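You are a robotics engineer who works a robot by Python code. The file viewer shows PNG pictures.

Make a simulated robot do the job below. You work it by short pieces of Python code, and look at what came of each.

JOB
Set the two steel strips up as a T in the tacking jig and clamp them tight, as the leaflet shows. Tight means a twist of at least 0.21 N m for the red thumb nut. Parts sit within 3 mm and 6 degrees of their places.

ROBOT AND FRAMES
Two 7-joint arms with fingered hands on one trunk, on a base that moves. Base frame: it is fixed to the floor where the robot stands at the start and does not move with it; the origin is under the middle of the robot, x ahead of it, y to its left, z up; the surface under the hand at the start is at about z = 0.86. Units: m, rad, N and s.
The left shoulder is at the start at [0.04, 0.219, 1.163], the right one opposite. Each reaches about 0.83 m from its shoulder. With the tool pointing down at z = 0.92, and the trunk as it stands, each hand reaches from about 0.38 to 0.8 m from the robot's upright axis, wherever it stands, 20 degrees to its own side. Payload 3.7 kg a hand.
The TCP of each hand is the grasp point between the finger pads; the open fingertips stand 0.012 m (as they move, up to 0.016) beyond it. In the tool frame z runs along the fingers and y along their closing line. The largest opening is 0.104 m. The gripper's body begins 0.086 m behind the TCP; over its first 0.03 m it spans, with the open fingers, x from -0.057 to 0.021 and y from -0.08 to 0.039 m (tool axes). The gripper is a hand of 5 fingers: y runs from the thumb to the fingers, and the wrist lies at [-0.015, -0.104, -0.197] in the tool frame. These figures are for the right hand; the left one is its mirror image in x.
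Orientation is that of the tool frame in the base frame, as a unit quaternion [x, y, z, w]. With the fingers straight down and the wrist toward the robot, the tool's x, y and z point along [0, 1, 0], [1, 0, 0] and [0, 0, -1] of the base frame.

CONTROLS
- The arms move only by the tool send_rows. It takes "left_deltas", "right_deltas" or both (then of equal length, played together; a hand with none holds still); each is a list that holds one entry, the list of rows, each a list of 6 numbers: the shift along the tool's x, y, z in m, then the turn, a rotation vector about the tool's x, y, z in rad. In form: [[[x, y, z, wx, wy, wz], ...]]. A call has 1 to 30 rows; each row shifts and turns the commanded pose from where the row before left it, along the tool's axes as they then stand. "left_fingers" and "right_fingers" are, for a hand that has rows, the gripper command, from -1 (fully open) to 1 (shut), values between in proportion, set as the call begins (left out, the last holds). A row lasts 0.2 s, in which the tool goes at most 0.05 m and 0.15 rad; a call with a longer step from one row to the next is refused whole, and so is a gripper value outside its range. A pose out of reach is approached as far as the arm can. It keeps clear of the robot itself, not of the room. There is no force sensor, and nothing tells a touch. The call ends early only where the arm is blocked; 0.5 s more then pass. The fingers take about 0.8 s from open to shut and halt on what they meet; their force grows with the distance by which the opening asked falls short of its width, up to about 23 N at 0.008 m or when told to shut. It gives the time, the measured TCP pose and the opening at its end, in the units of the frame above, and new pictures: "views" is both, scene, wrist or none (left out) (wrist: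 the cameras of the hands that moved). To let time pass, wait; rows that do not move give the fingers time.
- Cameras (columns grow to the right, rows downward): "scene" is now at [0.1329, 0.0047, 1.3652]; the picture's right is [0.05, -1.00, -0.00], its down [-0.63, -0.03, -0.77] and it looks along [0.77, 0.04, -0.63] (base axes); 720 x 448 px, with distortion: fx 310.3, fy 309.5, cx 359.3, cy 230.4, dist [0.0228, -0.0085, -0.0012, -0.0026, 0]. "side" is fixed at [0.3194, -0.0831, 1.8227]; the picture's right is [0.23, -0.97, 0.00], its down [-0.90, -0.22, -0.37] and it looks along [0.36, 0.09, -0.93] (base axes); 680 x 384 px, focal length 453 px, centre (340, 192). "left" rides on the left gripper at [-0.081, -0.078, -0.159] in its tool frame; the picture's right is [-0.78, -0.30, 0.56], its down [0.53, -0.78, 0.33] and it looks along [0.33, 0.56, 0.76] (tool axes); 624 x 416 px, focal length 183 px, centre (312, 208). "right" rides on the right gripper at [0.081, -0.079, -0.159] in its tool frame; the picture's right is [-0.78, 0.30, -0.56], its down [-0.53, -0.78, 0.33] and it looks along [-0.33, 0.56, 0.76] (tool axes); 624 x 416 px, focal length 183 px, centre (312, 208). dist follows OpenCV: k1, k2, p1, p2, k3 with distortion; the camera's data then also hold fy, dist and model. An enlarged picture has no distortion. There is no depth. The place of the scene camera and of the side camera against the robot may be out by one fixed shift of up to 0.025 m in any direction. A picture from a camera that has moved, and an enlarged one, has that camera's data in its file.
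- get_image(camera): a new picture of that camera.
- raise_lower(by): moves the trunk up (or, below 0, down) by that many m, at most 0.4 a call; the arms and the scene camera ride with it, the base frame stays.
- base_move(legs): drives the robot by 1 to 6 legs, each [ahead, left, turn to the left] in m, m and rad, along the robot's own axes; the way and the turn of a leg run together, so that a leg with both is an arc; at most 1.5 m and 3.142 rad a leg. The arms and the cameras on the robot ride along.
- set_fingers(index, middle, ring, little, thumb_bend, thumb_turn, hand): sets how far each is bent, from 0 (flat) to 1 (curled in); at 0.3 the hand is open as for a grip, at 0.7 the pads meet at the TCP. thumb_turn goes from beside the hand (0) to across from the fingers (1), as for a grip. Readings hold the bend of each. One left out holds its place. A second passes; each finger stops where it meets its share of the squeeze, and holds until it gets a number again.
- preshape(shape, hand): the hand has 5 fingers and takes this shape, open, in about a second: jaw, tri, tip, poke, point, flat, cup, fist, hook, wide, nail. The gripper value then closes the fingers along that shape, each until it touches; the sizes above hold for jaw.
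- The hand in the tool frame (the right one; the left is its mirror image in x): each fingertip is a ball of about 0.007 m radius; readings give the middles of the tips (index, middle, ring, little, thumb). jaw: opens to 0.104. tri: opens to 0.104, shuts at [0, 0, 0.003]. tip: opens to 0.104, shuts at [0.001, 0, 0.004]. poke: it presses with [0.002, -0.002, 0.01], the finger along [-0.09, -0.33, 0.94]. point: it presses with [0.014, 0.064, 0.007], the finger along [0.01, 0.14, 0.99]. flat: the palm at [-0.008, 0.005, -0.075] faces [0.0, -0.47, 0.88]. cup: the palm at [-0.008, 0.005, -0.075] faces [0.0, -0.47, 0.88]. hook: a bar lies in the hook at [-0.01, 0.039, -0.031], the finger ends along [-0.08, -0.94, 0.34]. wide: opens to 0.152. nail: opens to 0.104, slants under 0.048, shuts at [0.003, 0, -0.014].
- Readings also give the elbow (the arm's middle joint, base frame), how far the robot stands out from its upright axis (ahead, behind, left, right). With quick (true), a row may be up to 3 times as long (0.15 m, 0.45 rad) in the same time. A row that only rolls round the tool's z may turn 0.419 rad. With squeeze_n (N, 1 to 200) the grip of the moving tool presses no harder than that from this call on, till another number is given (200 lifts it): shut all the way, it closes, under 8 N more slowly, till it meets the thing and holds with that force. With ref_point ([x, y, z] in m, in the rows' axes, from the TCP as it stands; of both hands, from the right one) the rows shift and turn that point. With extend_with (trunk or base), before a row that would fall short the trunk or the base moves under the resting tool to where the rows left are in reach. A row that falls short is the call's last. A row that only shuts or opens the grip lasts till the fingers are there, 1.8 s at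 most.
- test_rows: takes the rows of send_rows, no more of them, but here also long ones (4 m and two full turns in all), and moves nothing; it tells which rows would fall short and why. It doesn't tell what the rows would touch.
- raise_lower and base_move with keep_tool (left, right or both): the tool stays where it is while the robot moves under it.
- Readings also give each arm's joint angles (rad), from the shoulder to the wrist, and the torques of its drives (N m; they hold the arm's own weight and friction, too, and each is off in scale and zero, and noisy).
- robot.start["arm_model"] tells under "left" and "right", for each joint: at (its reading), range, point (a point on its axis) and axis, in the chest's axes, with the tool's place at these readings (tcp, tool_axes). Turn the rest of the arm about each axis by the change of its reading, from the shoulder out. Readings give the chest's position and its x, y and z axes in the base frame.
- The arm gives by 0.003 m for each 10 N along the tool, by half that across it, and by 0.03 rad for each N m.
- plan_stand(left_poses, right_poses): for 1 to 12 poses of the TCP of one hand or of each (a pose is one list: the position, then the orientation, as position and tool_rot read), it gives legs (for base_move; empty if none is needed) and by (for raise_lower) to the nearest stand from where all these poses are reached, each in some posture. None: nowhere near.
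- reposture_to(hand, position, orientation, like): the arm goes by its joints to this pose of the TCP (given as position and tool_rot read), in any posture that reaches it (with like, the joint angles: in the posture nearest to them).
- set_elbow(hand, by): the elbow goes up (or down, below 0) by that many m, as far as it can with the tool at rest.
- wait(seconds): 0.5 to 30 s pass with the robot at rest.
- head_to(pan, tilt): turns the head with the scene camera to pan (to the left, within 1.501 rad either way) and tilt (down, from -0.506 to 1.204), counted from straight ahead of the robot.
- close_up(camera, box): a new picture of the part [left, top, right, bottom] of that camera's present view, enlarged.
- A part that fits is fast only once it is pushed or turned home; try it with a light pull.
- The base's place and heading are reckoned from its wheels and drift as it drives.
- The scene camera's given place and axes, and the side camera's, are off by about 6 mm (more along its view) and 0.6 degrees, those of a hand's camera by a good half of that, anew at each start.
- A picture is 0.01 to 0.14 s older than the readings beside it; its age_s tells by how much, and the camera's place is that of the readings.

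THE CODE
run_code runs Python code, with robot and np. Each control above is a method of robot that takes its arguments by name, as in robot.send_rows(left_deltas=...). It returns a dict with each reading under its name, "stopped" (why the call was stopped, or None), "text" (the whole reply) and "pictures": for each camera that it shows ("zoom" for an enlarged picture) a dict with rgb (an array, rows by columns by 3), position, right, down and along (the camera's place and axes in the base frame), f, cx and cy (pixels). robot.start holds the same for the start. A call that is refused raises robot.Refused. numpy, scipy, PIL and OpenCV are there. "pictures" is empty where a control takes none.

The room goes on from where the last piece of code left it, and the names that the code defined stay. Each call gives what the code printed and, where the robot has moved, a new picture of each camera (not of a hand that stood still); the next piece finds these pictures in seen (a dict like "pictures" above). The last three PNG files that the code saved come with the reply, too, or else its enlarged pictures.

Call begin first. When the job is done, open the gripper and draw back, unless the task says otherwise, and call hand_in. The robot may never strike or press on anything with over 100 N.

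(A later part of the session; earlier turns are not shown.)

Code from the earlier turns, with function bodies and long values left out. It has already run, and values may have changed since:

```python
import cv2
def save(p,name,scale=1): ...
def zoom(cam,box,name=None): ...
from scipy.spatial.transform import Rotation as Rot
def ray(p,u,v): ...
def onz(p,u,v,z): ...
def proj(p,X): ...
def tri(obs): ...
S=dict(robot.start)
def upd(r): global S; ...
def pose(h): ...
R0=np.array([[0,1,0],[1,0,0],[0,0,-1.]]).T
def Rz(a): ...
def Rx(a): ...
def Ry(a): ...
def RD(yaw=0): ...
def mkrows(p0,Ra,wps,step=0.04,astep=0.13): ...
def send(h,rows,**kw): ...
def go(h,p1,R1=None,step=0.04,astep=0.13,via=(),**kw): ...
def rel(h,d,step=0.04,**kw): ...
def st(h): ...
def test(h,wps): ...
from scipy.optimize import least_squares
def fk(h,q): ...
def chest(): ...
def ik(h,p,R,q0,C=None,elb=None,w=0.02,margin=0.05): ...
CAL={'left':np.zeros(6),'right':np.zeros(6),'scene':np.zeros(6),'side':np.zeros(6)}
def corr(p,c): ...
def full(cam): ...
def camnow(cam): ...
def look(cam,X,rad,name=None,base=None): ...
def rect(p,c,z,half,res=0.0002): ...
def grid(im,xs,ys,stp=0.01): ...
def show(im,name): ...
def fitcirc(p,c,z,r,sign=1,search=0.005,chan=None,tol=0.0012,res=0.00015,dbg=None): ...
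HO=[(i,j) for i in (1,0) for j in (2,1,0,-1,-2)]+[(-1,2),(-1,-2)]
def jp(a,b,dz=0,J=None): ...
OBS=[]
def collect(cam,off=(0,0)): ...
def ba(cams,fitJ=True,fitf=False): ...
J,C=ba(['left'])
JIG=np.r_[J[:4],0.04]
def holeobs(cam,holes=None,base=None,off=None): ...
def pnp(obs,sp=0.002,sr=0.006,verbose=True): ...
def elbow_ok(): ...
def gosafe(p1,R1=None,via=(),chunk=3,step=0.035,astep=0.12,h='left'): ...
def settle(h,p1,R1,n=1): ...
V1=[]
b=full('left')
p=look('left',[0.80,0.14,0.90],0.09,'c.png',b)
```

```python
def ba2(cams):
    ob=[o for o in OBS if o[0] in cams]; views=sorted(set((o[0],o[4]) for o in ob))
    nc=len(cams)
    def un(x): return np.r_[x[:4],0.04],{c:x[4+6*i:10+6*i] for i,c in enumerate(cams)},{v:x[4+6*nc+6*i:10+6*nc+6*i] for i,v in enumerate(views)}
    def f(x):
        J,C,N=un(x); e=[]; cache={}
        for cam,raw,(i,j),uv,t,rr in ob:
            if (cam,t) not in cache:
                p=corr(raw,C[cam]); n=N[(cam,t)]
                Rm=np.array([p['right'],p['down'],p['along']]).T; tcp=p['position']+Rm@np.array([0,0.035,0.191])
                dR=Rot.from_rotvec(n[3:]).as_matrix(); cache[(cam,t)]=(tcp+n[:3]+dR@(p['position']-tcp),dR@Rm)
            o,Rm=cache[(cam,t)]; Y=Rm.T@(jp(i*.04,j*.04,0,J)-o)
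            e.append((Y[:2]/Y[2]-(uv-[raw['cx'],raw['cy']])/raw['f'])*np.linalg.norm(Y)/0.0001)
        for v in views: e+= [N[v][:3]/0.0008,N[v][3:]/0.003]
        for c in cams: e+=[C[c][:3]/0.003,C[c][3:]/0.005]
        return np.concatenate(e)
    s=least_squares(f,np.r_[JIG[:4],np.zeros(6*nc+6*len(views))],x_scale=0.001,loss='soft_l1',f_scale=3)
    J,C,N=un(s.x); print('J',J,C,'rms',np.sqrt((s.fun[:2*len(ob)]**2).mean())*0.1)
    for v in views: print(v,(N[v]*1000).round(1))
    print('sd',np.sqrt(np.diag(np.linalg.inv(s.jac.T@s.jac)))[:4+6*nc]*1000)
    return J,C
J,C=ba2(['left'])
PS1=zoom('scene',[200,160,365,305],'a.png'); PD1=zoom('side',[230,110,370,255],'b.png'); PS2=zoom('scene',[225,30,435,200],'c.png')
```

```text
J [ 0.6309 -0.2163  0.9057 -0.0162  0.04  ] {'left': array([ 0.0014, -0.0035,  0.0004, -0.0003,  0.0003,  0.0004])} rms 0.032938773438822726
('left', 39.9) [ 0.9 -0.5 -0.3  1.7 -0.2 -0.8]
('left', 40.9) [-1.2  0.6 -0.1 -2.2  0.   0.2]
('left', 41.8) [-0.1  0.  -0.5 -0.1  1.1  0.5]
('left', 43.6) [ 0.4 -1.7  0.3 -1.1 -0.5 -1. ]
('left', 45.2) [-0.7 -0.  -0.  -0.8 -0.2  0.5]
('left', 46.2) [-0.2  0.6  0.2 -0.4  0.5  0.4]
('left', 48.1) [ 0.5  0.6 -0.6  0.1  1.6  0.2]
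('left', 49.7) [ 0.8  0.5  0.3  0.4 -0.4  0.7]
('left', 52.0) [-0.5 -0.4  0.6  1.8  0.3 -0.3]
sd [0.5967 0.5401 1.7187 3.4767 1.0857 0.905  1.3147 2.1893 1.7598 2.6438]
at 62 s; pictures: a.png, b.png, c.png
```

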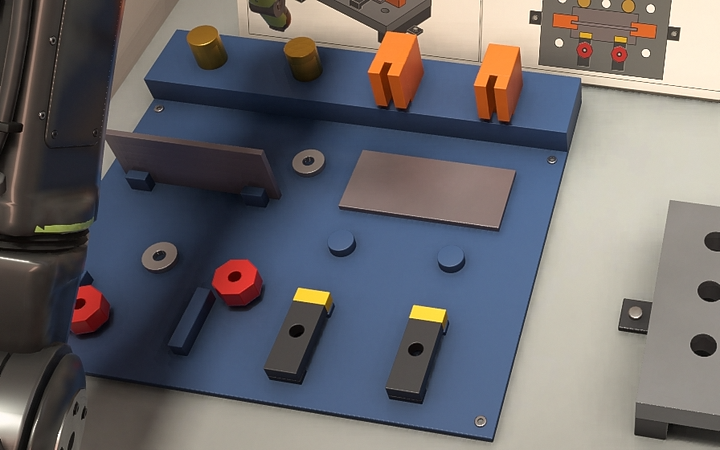

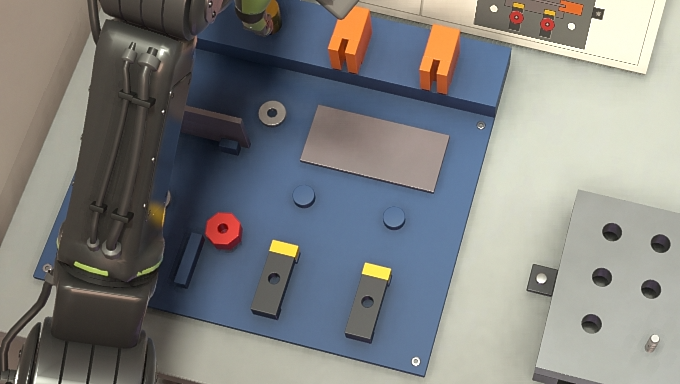

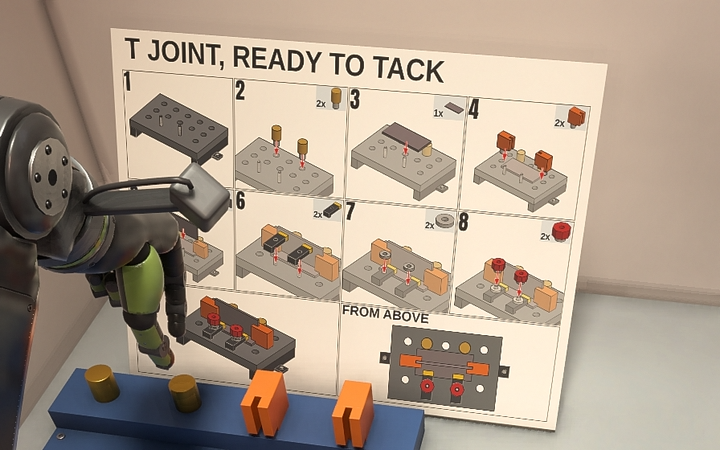

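```python
JIG=np.array([0.6309,-0.2163,0.9052,-0.0162,0.04]); CAL['left']=C['left']
V1=[dict(corr(p['raw'],CAL['left']),raw=p['raw'],cam='left') for p in V1]
OBS=[o for o in OBS if o[0]=='left']
print(collect('scene',off=(0.026,-0.005)))
p=look('side',jp(0,0),0.13); im,xs,ys=rect(p,[0.645,-0.21],JIG[2],(0.09,0.14),0.0003); show(grid(im,xs,ys),'a.png')
```

```text
14
at 62 s; pictures: a.png
```

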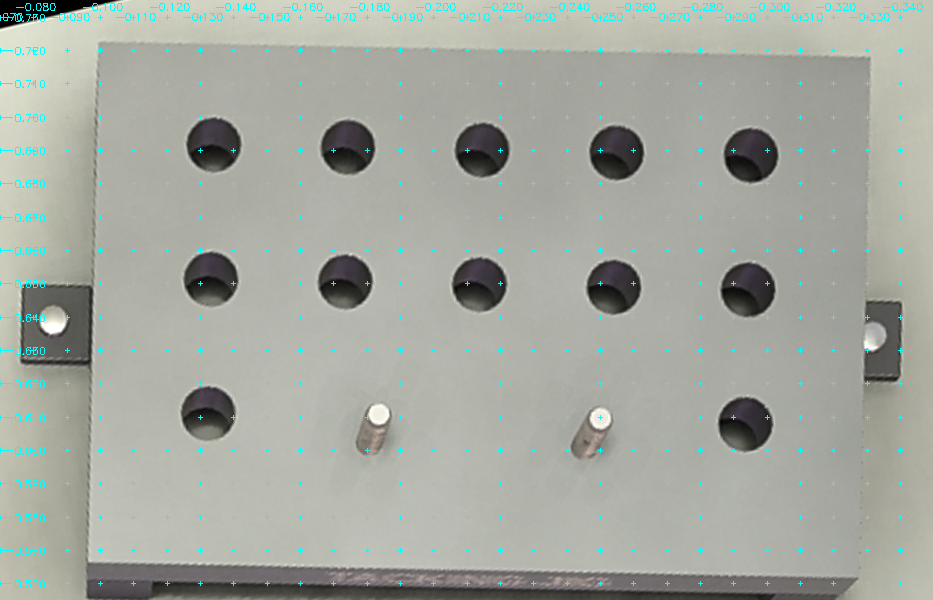

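```python
print(collect('side',off=(0.019,0.0025)))
PT={'scrTR':[(1,419,15),(2,599,190),('s',552,159),('d',481,125)],'scrBR':[(0,610,393),('s',480,421),('d',416,361)],
'sTR':[(1,388,76),(2,557,272),(3,485,34),(4,485,39),('s',516,170),('d',448,134)],'sBR':[(1,457,199),(3,556,128),(4,586,172),('s',499,226),('d',433,190)],
'sBL':[(1,206,310),(3,328,185),(4,264,251),('s',339,206),('d',300,160)],'sTL':[(3,292,101),(4,215,133),(5,367,322),('s',362,151),('d',320,105)],
'wA':[(3,253,142),(4,160,191),(5,299,394),('s',308,160),('d',272,112)],'cB':[(0,414,315),('s',416,349),('d',367,302)],'cA':[(0,251,351),('s',297,330),('d',274,279)],
'nA':[(0,139,303),(3,319,379),('s',235,277),('d',222,228)],'wB':[(0,62,283),(3,209,335),('s',158,255)],'pin2':[(5,151,229),(4,42,60),('s',299,47)]}
names=list(PT)
def pic(k,x):
    if k=='s': return corr(PS1,x[0:6])
    if k=='d': return corr(PD1,x[6:12])
    return corr(V1[k],x[12:18] if k<3 else x[18:24])
def f(x):
    e=[];P={k:pic(k,x) for k in ['s','d',0,1,2,3,4,5]}
    for n,k in enumerate(names):
        X=x[24+3*n:27+3*n]
        for c,u,v in PT[k]: e.append((proj(P[c],X)-[u,v])/0.7)
    for cam,raw,(i,j),uv,t,rr in OBS:
        if cam=='left': continue
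        p=corr(raw,x[0:6] if cam=='scene' else x[6:12]); e.append((proj(p,jp(i*.04,j*.04))-uv)/0.3)
    sg=np.r_[[0.02]*3,[0.01]*3,[0.02]*3,[0.01]*3,[0.0008]*3,[0.0015]*3,[0.0008]*3,[0.0015]*3]
    return np.concatenate(e+[x[:24]/sg])
x0=np.r_[np.zeros(24),np.concatenate([tri([(pic(c,np.zeros(24)),u,v) for c,u,v in PT[k]])[0] for k in names])]
s=least_squares(f,x0,x_scale=0.001,loss='soft_l1'); print(np.sqrt((s.fun**2).mean()),np.abs(s.fun).max()); print((s.x[:24].reshape(4,6)*1000).round(1))
TP={k:s.x[24+3*n:27+3*n] for n,k in enumerate(names)}
for k in TP: print(k,TP[k])
CAL['scene']=s.x[0:6];CAL['side']=s.x[6:12]
PS1c=corr(PS1,CAL['scene']);PD1c=corr(PD1,CAL['side']);PS2c=corr(PS2,CAL['scene'])
V1c=[pic(k,s.x) for k in range(6)]
print('leaflet BR',tri([(PS2c,555,428),(PD1c,646,71)]))
print('leaflet TR',tri([(PS2c,607,64),(corr(robot.start['pictures']['side'],CAL['side']),451,7)]))
print('pin1',onz(PS1c,203,36,TP['pin2'][2]))
print('blockR',tri([(V1c[2],314,92),(V1c[5],473,17),(PS1c,488,44),(PD1c,434,24)]),tri([(V1c[2],372,53),(PS1c,520,47),(PD1c,461,29)]),tri([(V1c[2],360,203),(PS1c,473,84),(PD1c,420,64)]))
print('blockL',tri([(V1c[5],269,120),(PS1c,387,31)]),tri([(V1c[5],324,95),(PS1c,417,35)]),tri([(V1c[5],308,226),(PS1c,368,70),(PD1c,328,46)]),tri([(V1c[5],394,220),(PS1c,407,109),(PD1c,360,72)]))
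print('rail',tri([(V1c[2],594,128),(PS1c,569,135),(PD1c,497,107)]),tri([(PS1c,582,78),(PD1c,511,48)]))
print('upright',tri([(V1c[3],85,241),(PS1c,106,132)]),tri([(V1c[4],131,277),(V1c[1],58,349),(PS1c,263,151),(PD1c,243,120)]))
```

```text
14
0.5689217854364973 2.1466795436822395
[[ -3.9  13.  -19.9  -4.7  -7.5  -3. ]
 [  2.6  14.9  -0.7  -3.8  -3.5  -2.8]
 [ -0.7  -0.5   1.1   0.4  -1.   -0.3]
 [ -0.    0.9  -1.1  -0.5   0.6   0.3]]
scrTR [ 0.7596 -0.0084  0.867 ]
scrBR [ 0.5397 -0.005   0.8666]
sTR [0.7412 0.0159 0.8711]
sBR [0.6869 0.0168 0.8706]
sBL [0.6891 0.1361 0.8694]
sTL [0.7439 0.1351 0.8688]
wA [0.7265 0.1723 0.8714]
cB [0.5753 0.0445 0.8806]
cA [0.5766 0.1243 0.8814]
nA [0.6066 0.1772 0.8877]
wB [0.6256 0.2463 0.8707]
pin2 [0.8031 0.1966 0.913 ]
leaflet BR (array([ 0.847, -0.14 ,  0.865]), [0.0001, 0.0001])
leaflet TR (array([ 1.0001, -0.1429,  1.1227]), [0.0002, 0.0002])
pin1 [0.8037 0.2751 0.913 ]
blockR (array([0.8145, 0.0475, 0.9266]), [0.0002, 0.0004, 0.001, 0.0007]) (array([0.8146, 0.0238, 0.9265]), [0.0005, 0.0001, 0.0006]) (array([0.7738, 0.05  , 0.9235]), [0.0016, 0.0005, 0.0019])
blockL (array([0.8161, 0.1271, 0.9273]), [0.0004, 0.0004]) (array([0.8147, 0.1037, 0.9274]), [0.0001, 0.0001]) (array([0.7706, 0.1282, 0.9291]), [0.0006, 0.0003, 0.0005]) (array([0.7718, 0.1045, 0.8914]), [0.0009, 0.0005, 0.0015])
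rail (array([ 0.7728, -0.0191,  0.8812]), [0.0008, 0.0005, 0.0004]) (array([ 0.8292, -0.0196,  0.8873]), [0.0005, 0.0005])
upright (array([0.6953, 0.3022, 0.9148]), [0.0012, 0.0012]) (array([0.6925, 0.1814, 0.9181]), [0.0007, 0.0009, 0.0005, 0.0008])
at 62 s; pictures: 150_zoom.png, 151_zoom.png
```

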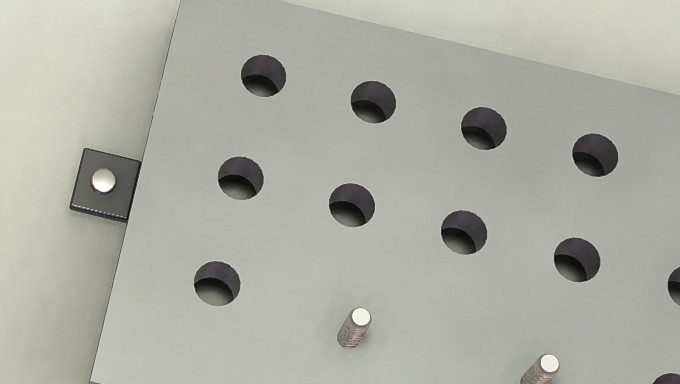

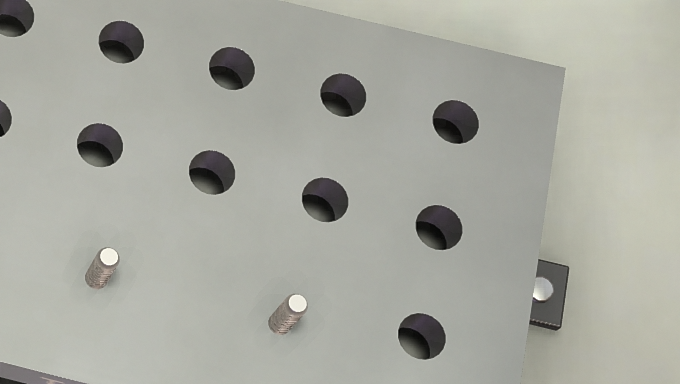

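```python
r=upd(robot.preshape(shape='tri',hand='left')); send('left',[[0]*6]*2,fingers=0.0)
gosafe([0.803,0.1966,0.94],RD(0),via=[([0.80,0.1966,0.98],RD(0))]); st('left')
settle('left',[0.803,0.1966,0.94],RD(0)); st('left')
def tips(h):
    p,R=pose(h); return p+np.array(S[h+'_fingertips'])@R.T
def overlay(p,pts,name,col=(0,255,0)):
    im=np.ascontiguousarray(p['rgb']).astype(np.uint8).copy()
    for uv in proj(p,np.array(pts)): cv2.drawMarker(im,(int(round(uv[0])),int(round(uv[1]))),col,cv2.MARKER_CROSS,7,1)
    show(im,name)
def circ(c,r,n=16): return [np.array(c)+r*np.array([np.cos(a),np.sin(a),0]) for a in np.linspace(0,2*np.pi,n,endpoint=False)]
p=look('left',[0.803,0.1966,0.92],0.04); overlay(p,circ(TP['pin2'],0.012)+list(tips('left')),'a.png')
dbg=[];print(fitcirc(p,TP['pin2'],0.912,0.012,sign=0,dbg=dbg,search=0.004)); show(dbg[0],'c.png')
p=look('scene',[0.803,0.1966,0.92],0.04); overlay(p,circ(TP['pin2'],0.012)+list(tips('left')),'b.png')
```

```text
left p [0.8012 0.2002 0.942 ] rpy [-0.16  0.16  0.16] w 0.0513 q [ 0.68  0.39 -0.06  1.41  0.4  -1.44 -0.  ] elb [0.43, 0.2054, 1.0125] t 65.8
left p [0.8033 0.1968 0.9382] rpy [-0.24  0.08  0.16] w 0.0513 q [ 0.68  0.39 -0.06  1.41  0.4  -1.44  0.  ] elb [0.4348, 0.2047, 1.012] t 66.5
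(array([0.8032, 0.1979, 0.912 ]), np.float64(0.011968269373555614), np.float64(0.7083333333333334))
at 66 s; pictures: scene, left, side, a.png, c.png, b.png
```

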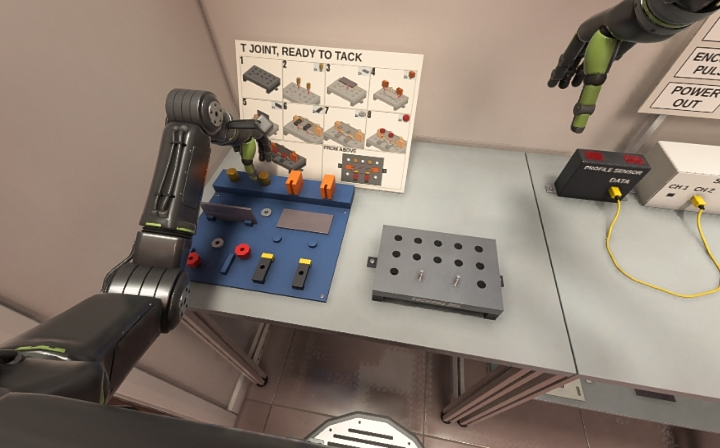

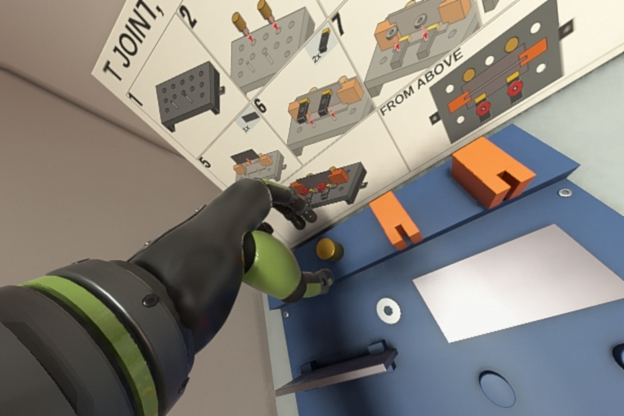

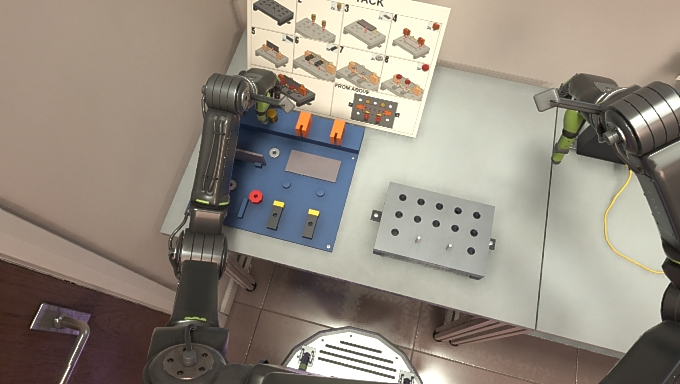

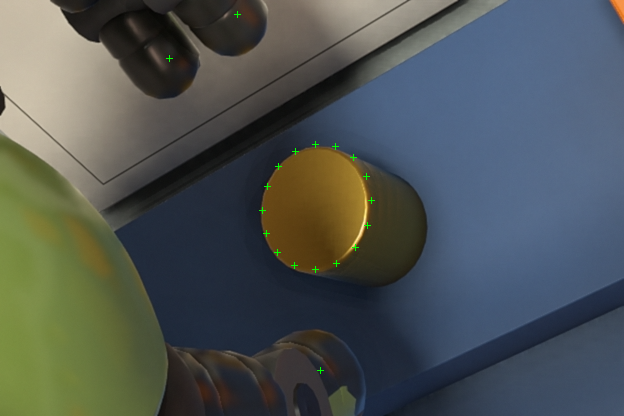

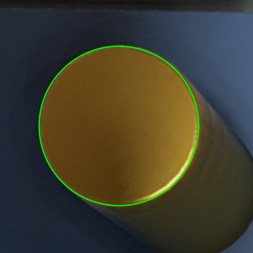

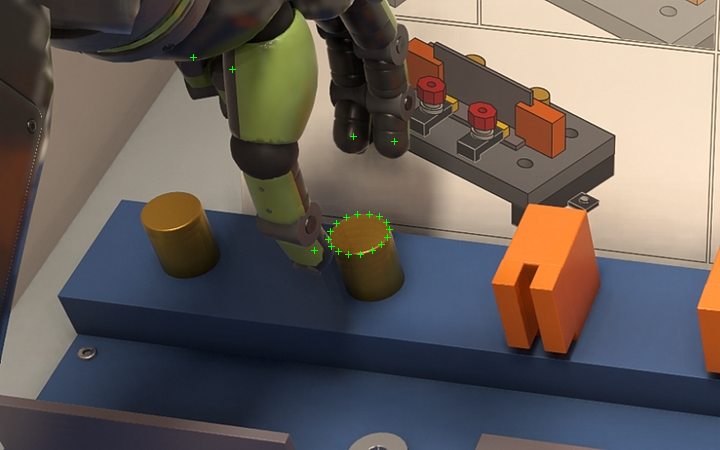

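```python
def mv(h,d,step=0.01,**kw):
    """relative shift of the commanded pose in base axes"""
    p,R=pose(h); d=np.array(d,float); n=max(1,int(np.ceil(np.linalg.norm(d)/step-1e-9)))
    return send(h,[[float(v) for v in np.r_[R.T@d/n,0,0,0]]]*n,**kw)
def grip(h,g,n=4,**kw): return send(h,[[0.]*6]*n,fingers=g,**kw)
grip('left',0.15,2)
go('left',[0.8025,0.197,0.905],RD(0),step=0.012); st('left')
grip('left',1.0,6,squeeze_n=12); st('left'); print(S['left_fingertips'])
p=look('left',[0.803,0.1966,0.905],0.04); overlay(p,circ(TP['pin2'],0.012)+list(tips('left')),'a.png')
p=look('scene',[0.803,0.1966,0.905],0.04); overlay(p,circ(TP['pin2'],0.012)+list(tips('left')),'b.png')
```

```text
left p [0.803  0.1976 0.9063] rpy [ 0.   -0.16 -0.32] w 0.044 q [ 0.63  0.38 -0.06  1.38  0.4  -1.35 -0.02] elb [0.4228, 0.2014, 1.0014] t 68.7
left p [0.8028 0.1975 0.9059] rpy [ 0.   -0.16 -0.32] w 0.0185 q [ 0.63  0.38 -0.06  1.38  0.4  -1.35 -0.02] elb [0.4198, 0.1994, 1.0003] t 71.2
[[-0.0085, 0.0167, 0.0046], [0.0089, 0.0141, 0.0045], [0.0246, -0.0075, -0.064], [0.0369, -0.0077, -0.0692], [-0.0001, -0.017, 0.0019]]
at 71 s; pictures: scene, left, side, a.png, b.png
```

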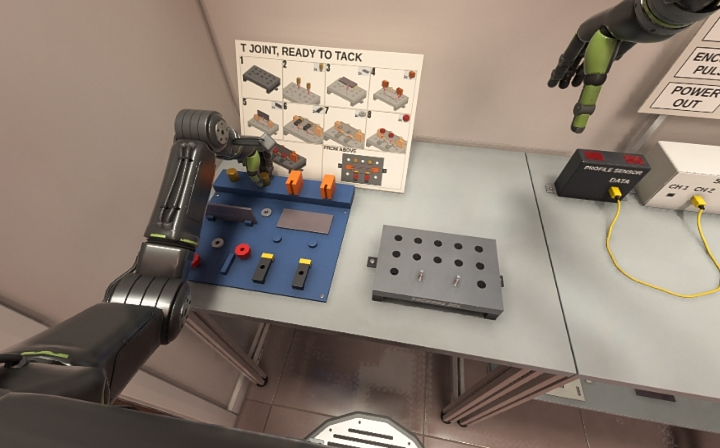

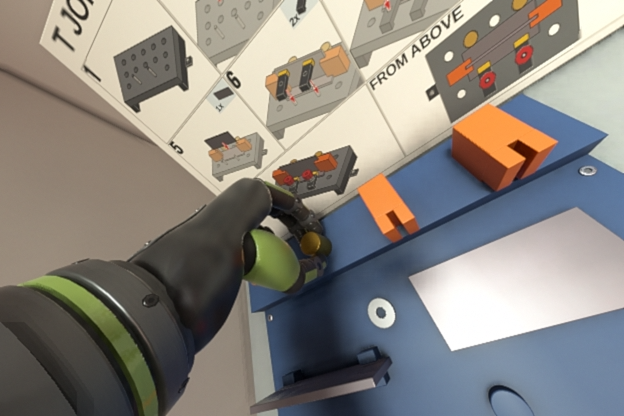

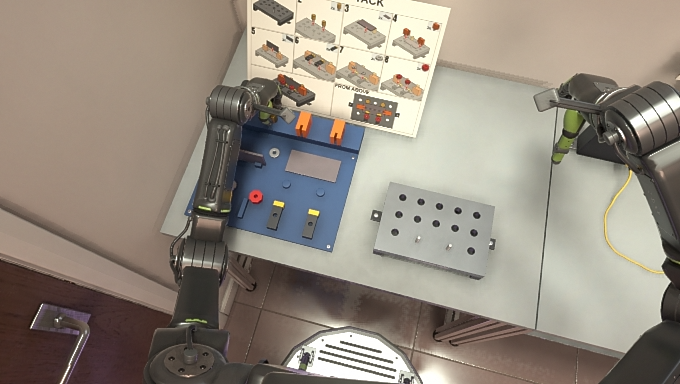

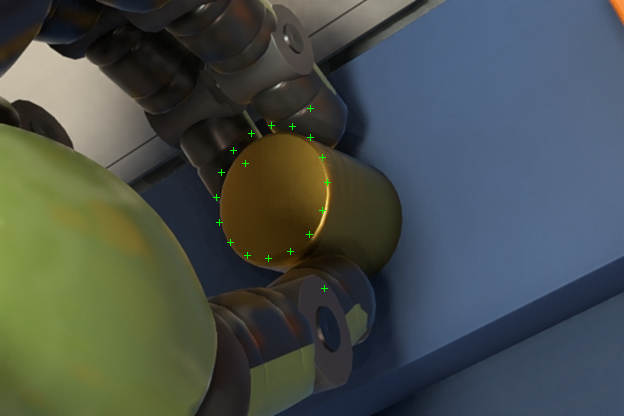

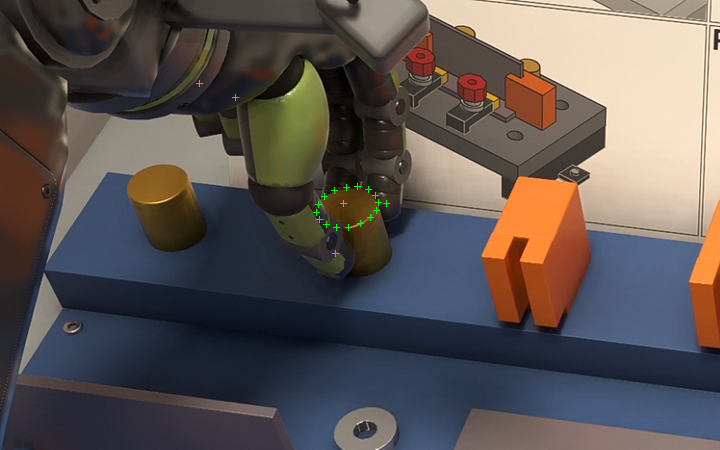

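```python
mv('left',[0,0,0.024],step=0.004); mv('left',[0,0,0.03],step=0.01); st('left'); print(S['left_fingertips'])
P,R=pose('left')
p=look('left',P+[0,0,-0.01],0.04,'a.png'); 
p=look('scene',P+[0,0,-0.01],0.04,'b.png')
```

```text
left p [0.8023 0.1957 0.9613] rpy [ 0.   -0.16 -0.32] w 0.0179 q [ 0.71  0.4  -0.06  1.44  0.41 -1.48  0.  ] elb [0.4376, 0.2058, 1.0203] t 73.8
[[-0.0085, 0.0167, 0.0046], [0.0088, 0.0132, 0.0042], [0.0247, -0.0041, -0.0659], [0.037, -0.0055, -0.0705], [-0.0001, -0.017, 0.0019]]
at 74 s; pictures: scene, left, side, a.png, b.png
```

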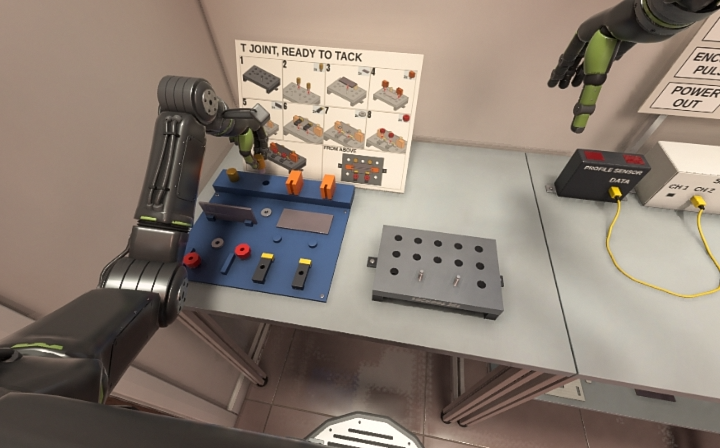

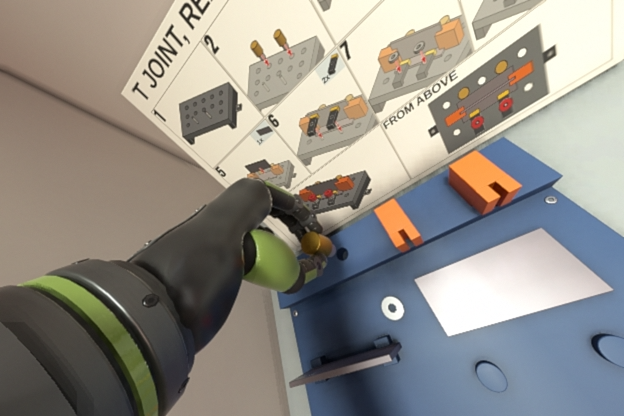

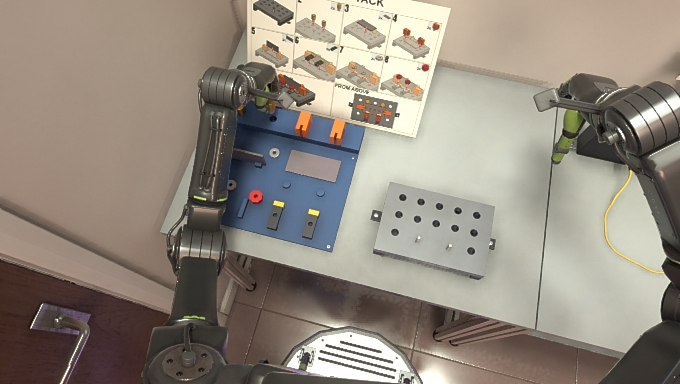

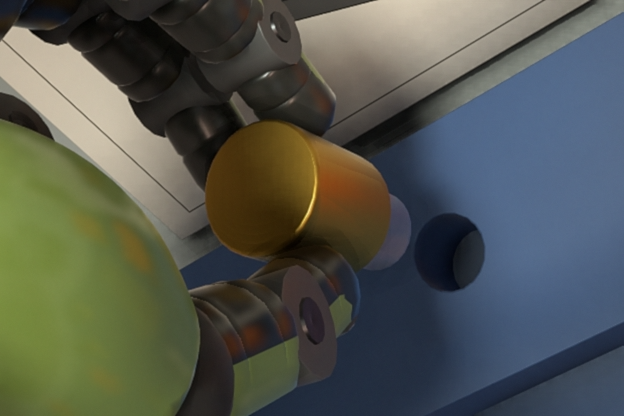

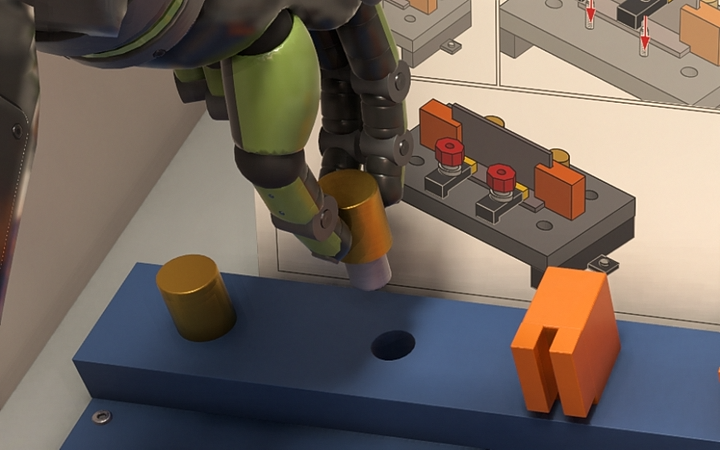

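```python
PDs=corr(robot.start['pictures']['side'],CAL['side'])
for n,uv,z in [('box front-left bottom',(577,152),0.86),('box top FL',(596,133),0.92),('box top BL',(602,114),0.92),('foot',(571,143),0.86),('cable',(606,225),0.865)]: print(n,onz(PDs,*uv,z))
MC={'right':np.array([0.081,-0.079,-0.159]),'left':np.array([-0.081,-0.078,-0.159])}
Robs=Rz(72)@Ry(-50)@R0; Pobs=np.array([0.635,-0.50,1.02])-Robs@MC['right']; print(Pobs,Pobs+Robs@[-0.015,-0.104,-0.197])
print(test('right',[(Pobs+[0,0,0.12],Robs),(Pobs,Robs)]))
print(ik('right',Pobs,Robs,np.array(S['right_joint angles'])))
print(ik('right',Pobs,Robs,np.array([0.8,0.5,-0.5,1.2,0,-1,0])))
```

```text
box front-left bottom [ 0.899  -0.5161  0.86  ]
box top FL [ 0.92   -0.5283  0.92  ]
box top BL [ 0.9732 -0.5398  0.92  ]
foot [ 0.9198 -0.5011  0.86  ]
cable [ 0.7297 -0.5846  0.865 ]
[ 0.7654 -0.3609  0.9783] [ 0.7123 -0.5726  1.0253]
right hand would fall short: row 2, 3, 4 (row 2: joint 7 at its end (1 is at the shoulder); short by 0.017 m and 0.297 rad; another posture of the arm reaches the last pose; with extend_with the robot looks for a place from which the rows are in reach)
right fingertips at the last pose, as now bent (base frame): [[0.77, -0.322, 1.023], [0.786, -0.326, 1.023], [0.802, -0.334, 1.025], [0.811, -0.354, 1.036], [0.752, -0.396, 0.934]]
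(array([ 1.3193,  0.8225, -1.8917,  0.9176, -2.8123, -1.2033, -2.0928]), np.float64(2.2694967662913094e-06), array([ 0.4534, -0.5736,  1.1636]))
(array([ 0.6931,  0.4532, -0.0205,  0.918 ,  1.8729, -1.5148, -1.4863]), np.float64(6.435515810835224e-06), array([ 0.4299, -0.4927,  1.0201]))
at 74 s; pictures: scene, side
```

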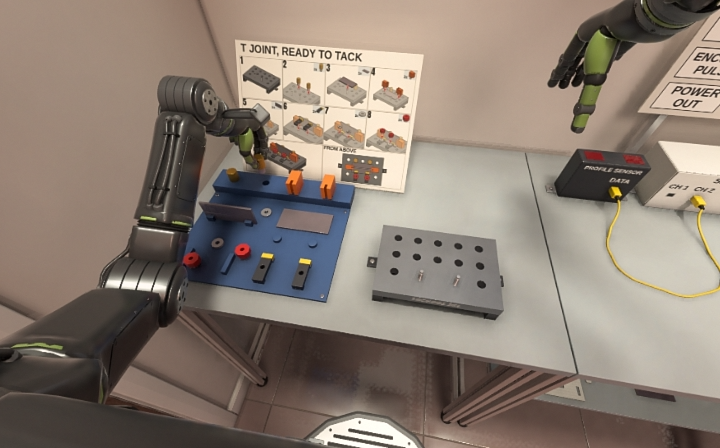

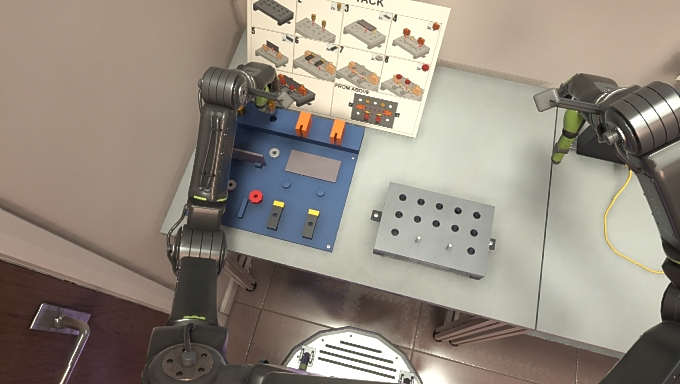

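```python
r=upd(robot.preshape(shape='fist',hand='right'))
go('right',[0.68,-0.40,1.17],RD(0)); st('right')
Ph=np.array([0.72,-0.38,1.15])
q,e,el=ik('right',Ph,Robs,np.array([0.9,0.5,-0.3,1.2,1.9,-1.5,-1.2])); print(q,e,el)
r=upd(robot.reposture_to(hand='right',position=[float(v) for v in Ph],orientation=[float(v) for v in Rot.from_matrix(Robs).as_quat()],like=[float(v) for v in q])); st('right')
print(test('right',[(Pobs,Robs)]))
```

```text
right p [ 0.6773 -0.3992  1.1702] rpy [0.08 0.08 0.08] w 0.0 q [ 1.35  0.95 -0.77  1.97 -1.99  1.77 -2.36] elb [0.4264, -0.6037, 1.1985] t 77.1
[ 0.7333  0.6846 -0.0457  1.3769  2.0407 -1.418  -1.0016] 2.4644208798841003e-07 [ 0.4114 -0.5545  1.0573]
right p [ 0.7209 -0.3806  1.1494] rpy [  0.4  -50.13  71.78] w 0.0 q [ 1.56  1.16 -1.67  1.39  0.02  1.03  1.48] elb [0.3751, -0.637, 1.229] t 82.2
every row is in reach
right fingertips at the last pose, as now bent (base frame): [[0.745, -0.405, 1.013], [0.76, -0.41, 1.01], [0.772, -0.42, 1.011], [0.782, -0.427, 1.015], [0.745, -0.358, 1.006]]
at 82 s; pictures: scene, right, side
```

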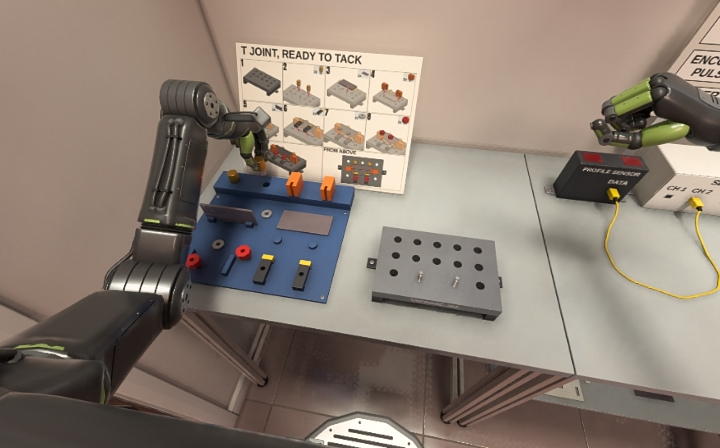

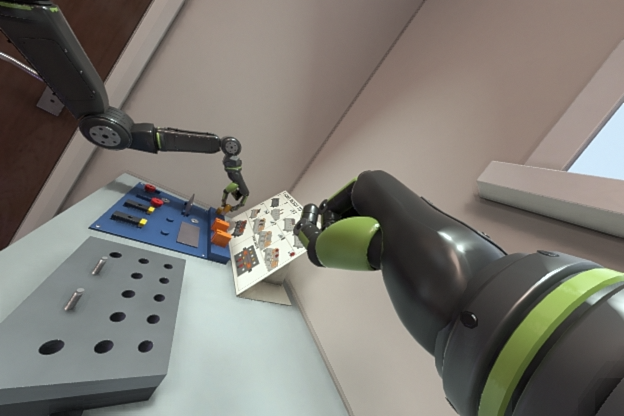

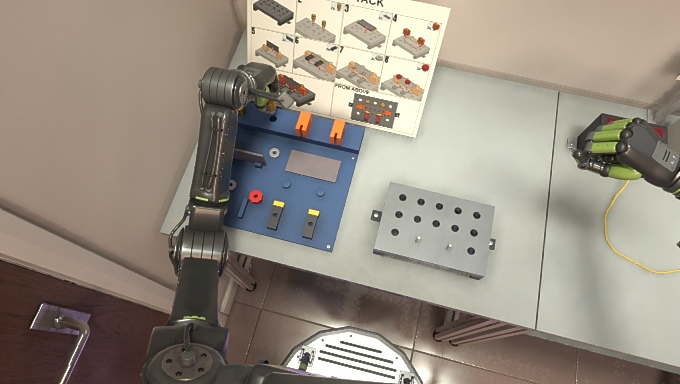

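```python
print(collect('right'))
go('right',Pobs+[-0.02,0.03,0.08],Rz(8)@Robs); print(collect('right'))
go('right',Pobs,Robs,step=0.025); st('right'); print(collect('right'))
J,C=ba2(['left','right'])
```

```text
13
13
right p [ 0.7664 -0.3614  0.9762] rpy [ -0.32 -49.84  72.39] w 0.0 q [ 1.18  0.84 -1.6   0.92  0.1   1.18  1.14] elb [0.4387, -0.5746, 1.1463] t 84.4
9
J [ 0.6307 -0.2165  0.9054 -0.018   0.04  ] {'left': array([ 0.0017, -0.0033,  0.0005,  0.0007,  0.001 ,  0.0016]), 'right': array([-0.0002, -0.0017,  0.0069, -0.0008, -0.0044, -0.0016])} rms 0.03103738809374721
('left', 39.9) [ 0.9 -0.6 -0.3  1.7 -0.3 -0.9]
('left', 40.9) [-1.3  0.6 -0.1 -2.2  0.   0.2]
('left', 41.8) [-0.3  0.1 -0.5 -0.   1.2  0.4]
('left', 43.6) [ 0.4 -1.7  0.3 -1.1 -0.5 -1.1]
('left', 45.2) [-0.6 -0.1 -0.  -0.8 -0.3  0.4]
('left', 46.2) [-0.1  0.5  0.2 -0.4  0.4  0.3]
('left', 48.1) [ 0.4  0.6 -0.5 -0.3  1.6  0.1]
('left', 49.7) [ 0.9  0.5  0.3  0.5 -0.1  0.6]
('left', 52.0) [-0.5 -0.5  0.6  1.8  0.3 -0.4]
('right', 82.2) [-0.5  0.8  0.4  0.9  1.1 -1.3]
('right', 83.2) [ 0.4 -0.  -0.1 -0.4 -0.9 -0.4]
('right', 84.4) [ 0.3 -0.3 -0.2 -2.   0.2  2.6]
sd [0.5558 0.5328 1.5022 2.795  0.9796 0.828  1.1632 1.8933 1.5872 2.2179 1.2533 1.4077 0.8978 2.2267 2.6195 1.7259]
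at 84 s; pictures: scene, right, side, 190_zoom.png, 193_zoom.png, 194_zoom.png
```

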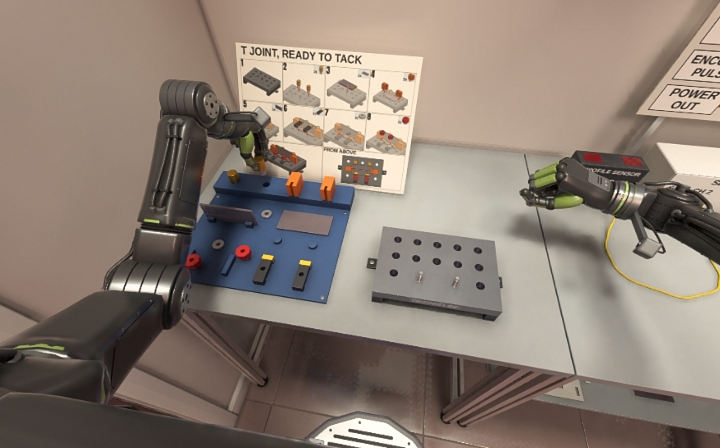

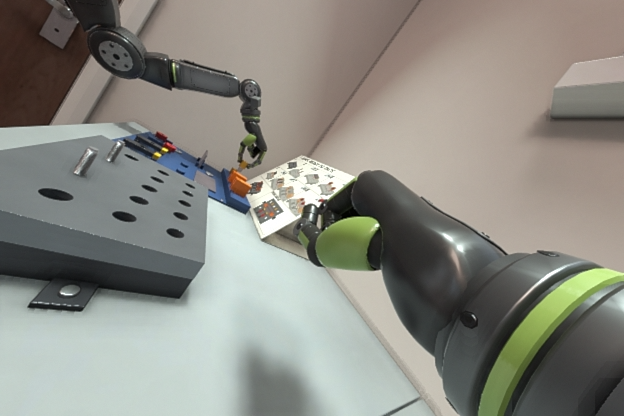

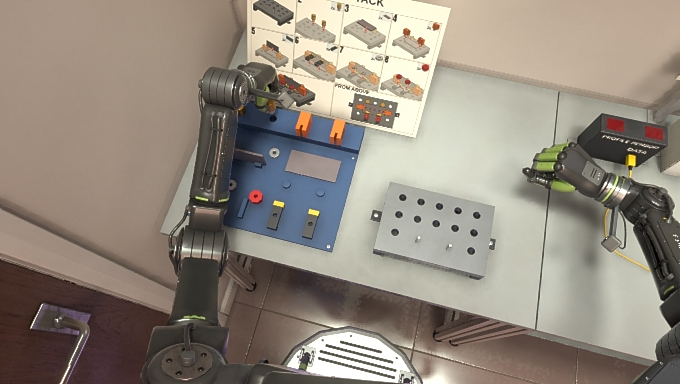

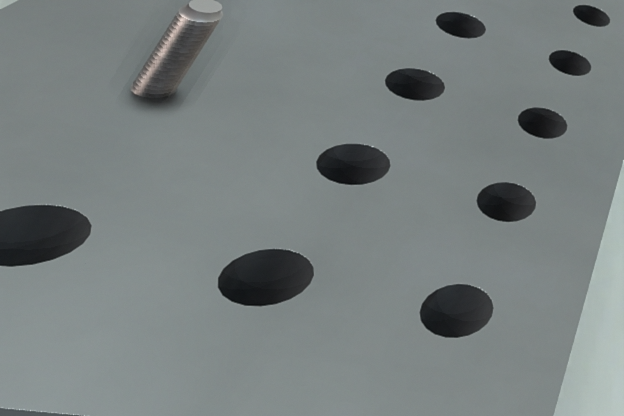

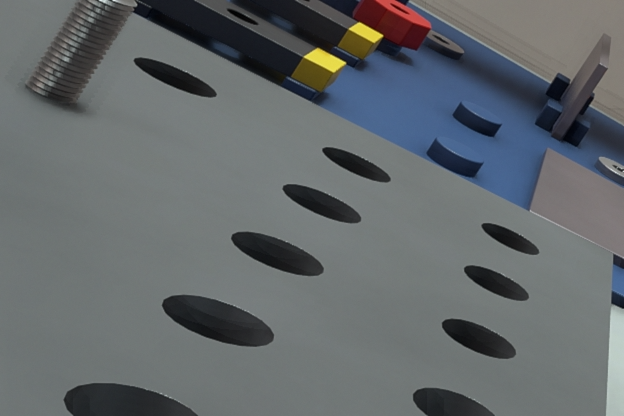

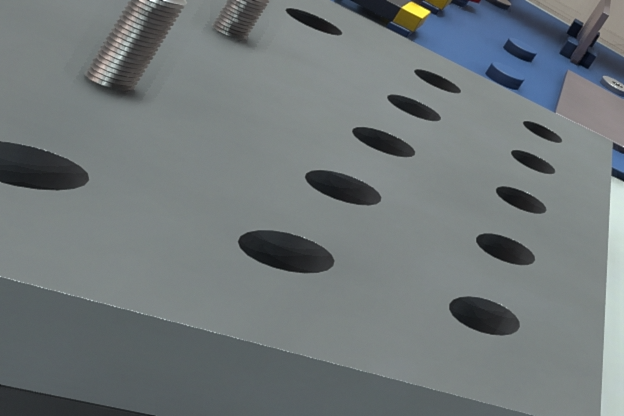

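```python
CAL['right']=C['right']; CAL['left']=C['left']; JIG=np.array([0.6307,-0.2165,0.9053,-0.0175,0.04])
def upright(p,X,half=0.035,n=420):
    o=np.array(p['position']); a=np.array(X)-o; d=np.linalg.norm(a); a/=d
    r=np.cross(a,[0,0,1.]); r/=np.linalg.norm(r); dn=np.cross(a,r); f=d*(n/2)/half
    q=dict(position=o,along=a,right=r,down=dn,f=f,cx=n/2,cy=n/2,cam=p.get('cam'))
    u,v=np.meshgrid(np.arange(n),np.arange(n)); W=o+a+r*((u-n/2)/f)[...,None]+dn*((v-n/2)/f)[...,None]
    uv=proj(p,W).astype(np.float32); q['rgb']=cv2.remap(np.ascontiguousarray(p['rgb']).astype(np.uint8),uv[...,0],uv[...,1],cv2.INTER_CUBIC)
    return q
FREE=list(HO)
def snap(cam,X,half=0.035,n=420,reg=True):
    b=full(cam); p=look(cam,X,half*1.1,base=b)
    if reg:
        ob=holeobs(cam,FREE,b)
        if len(ob)>=2: p=corr(p,pnp(ob,0.001,0.002))
        else: print(cam,'no holes')
    return upright(p,X,half,n)
def draw(p,pts=(),col=(0,255,0),im=None,r=1):
    im=np.ascontiguousarray(p['rgb']).astype(np.uint8).copy() if im is None else im
    if len(pts):
        for uv in proj(p,np.array(pts)):
            if np.abs(uv).max()<5000: cv2.circle(im,(int(round(uv[0]*16)),int(round(uv[1]*16))),int(r*16),col,-1,cv2.LINE_AA,4)
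    return im
def multi(ims,name='a.png'): show(np.hstack(ims),name)
H=jp(0.04,-0.04)
print(gosafe(H+[0,0,0.05],RD(-20),via=[([0.77,0.15,1.0],RD(0)),([0.68,-0.15,1.0],RD(-20))],chunk=4)); st('left'); print(S['left_fingertips'])
VW=[snap(c,H+[0,0,0.028]) for c in ('right','scene','left')]
multi([draw(p,circ(H,0.008)) for p in VW])
```

```text
True
left p [ 0.6708 -0.2522  0.9535] rpy [  0.     0.   -19.95] w 0.0175 q [ 0.93 -0.01 -1.11  1.6   0.37 -1.56  0.87] elb [0.4913, 0.0625, 1.0509] t 89.9
[[-0.0084, 0.0155, 0.0035], [0.008, 0.0131, 0.0038], [0.0247, -0.0041, -0.0659], [0.037, -0.0055, -0.0705], [-0.0001, -0.017, 0.0019]]
 pnp n 8 rms 0.03 mm c [ 0.4 -0.4 -0.3 -0.3  0.3  1.6]
 pnp n 13 rms 0.01 mm c [ 0.2  0.1 -0.1  0.1  0.4  1.4]
 pnp n 9 rms 0.04 mm c [ 0.4  0.2  0.2 -1.6  0.4 -0.9]
at 90 s; pictures: scene, left, side, a.png
```

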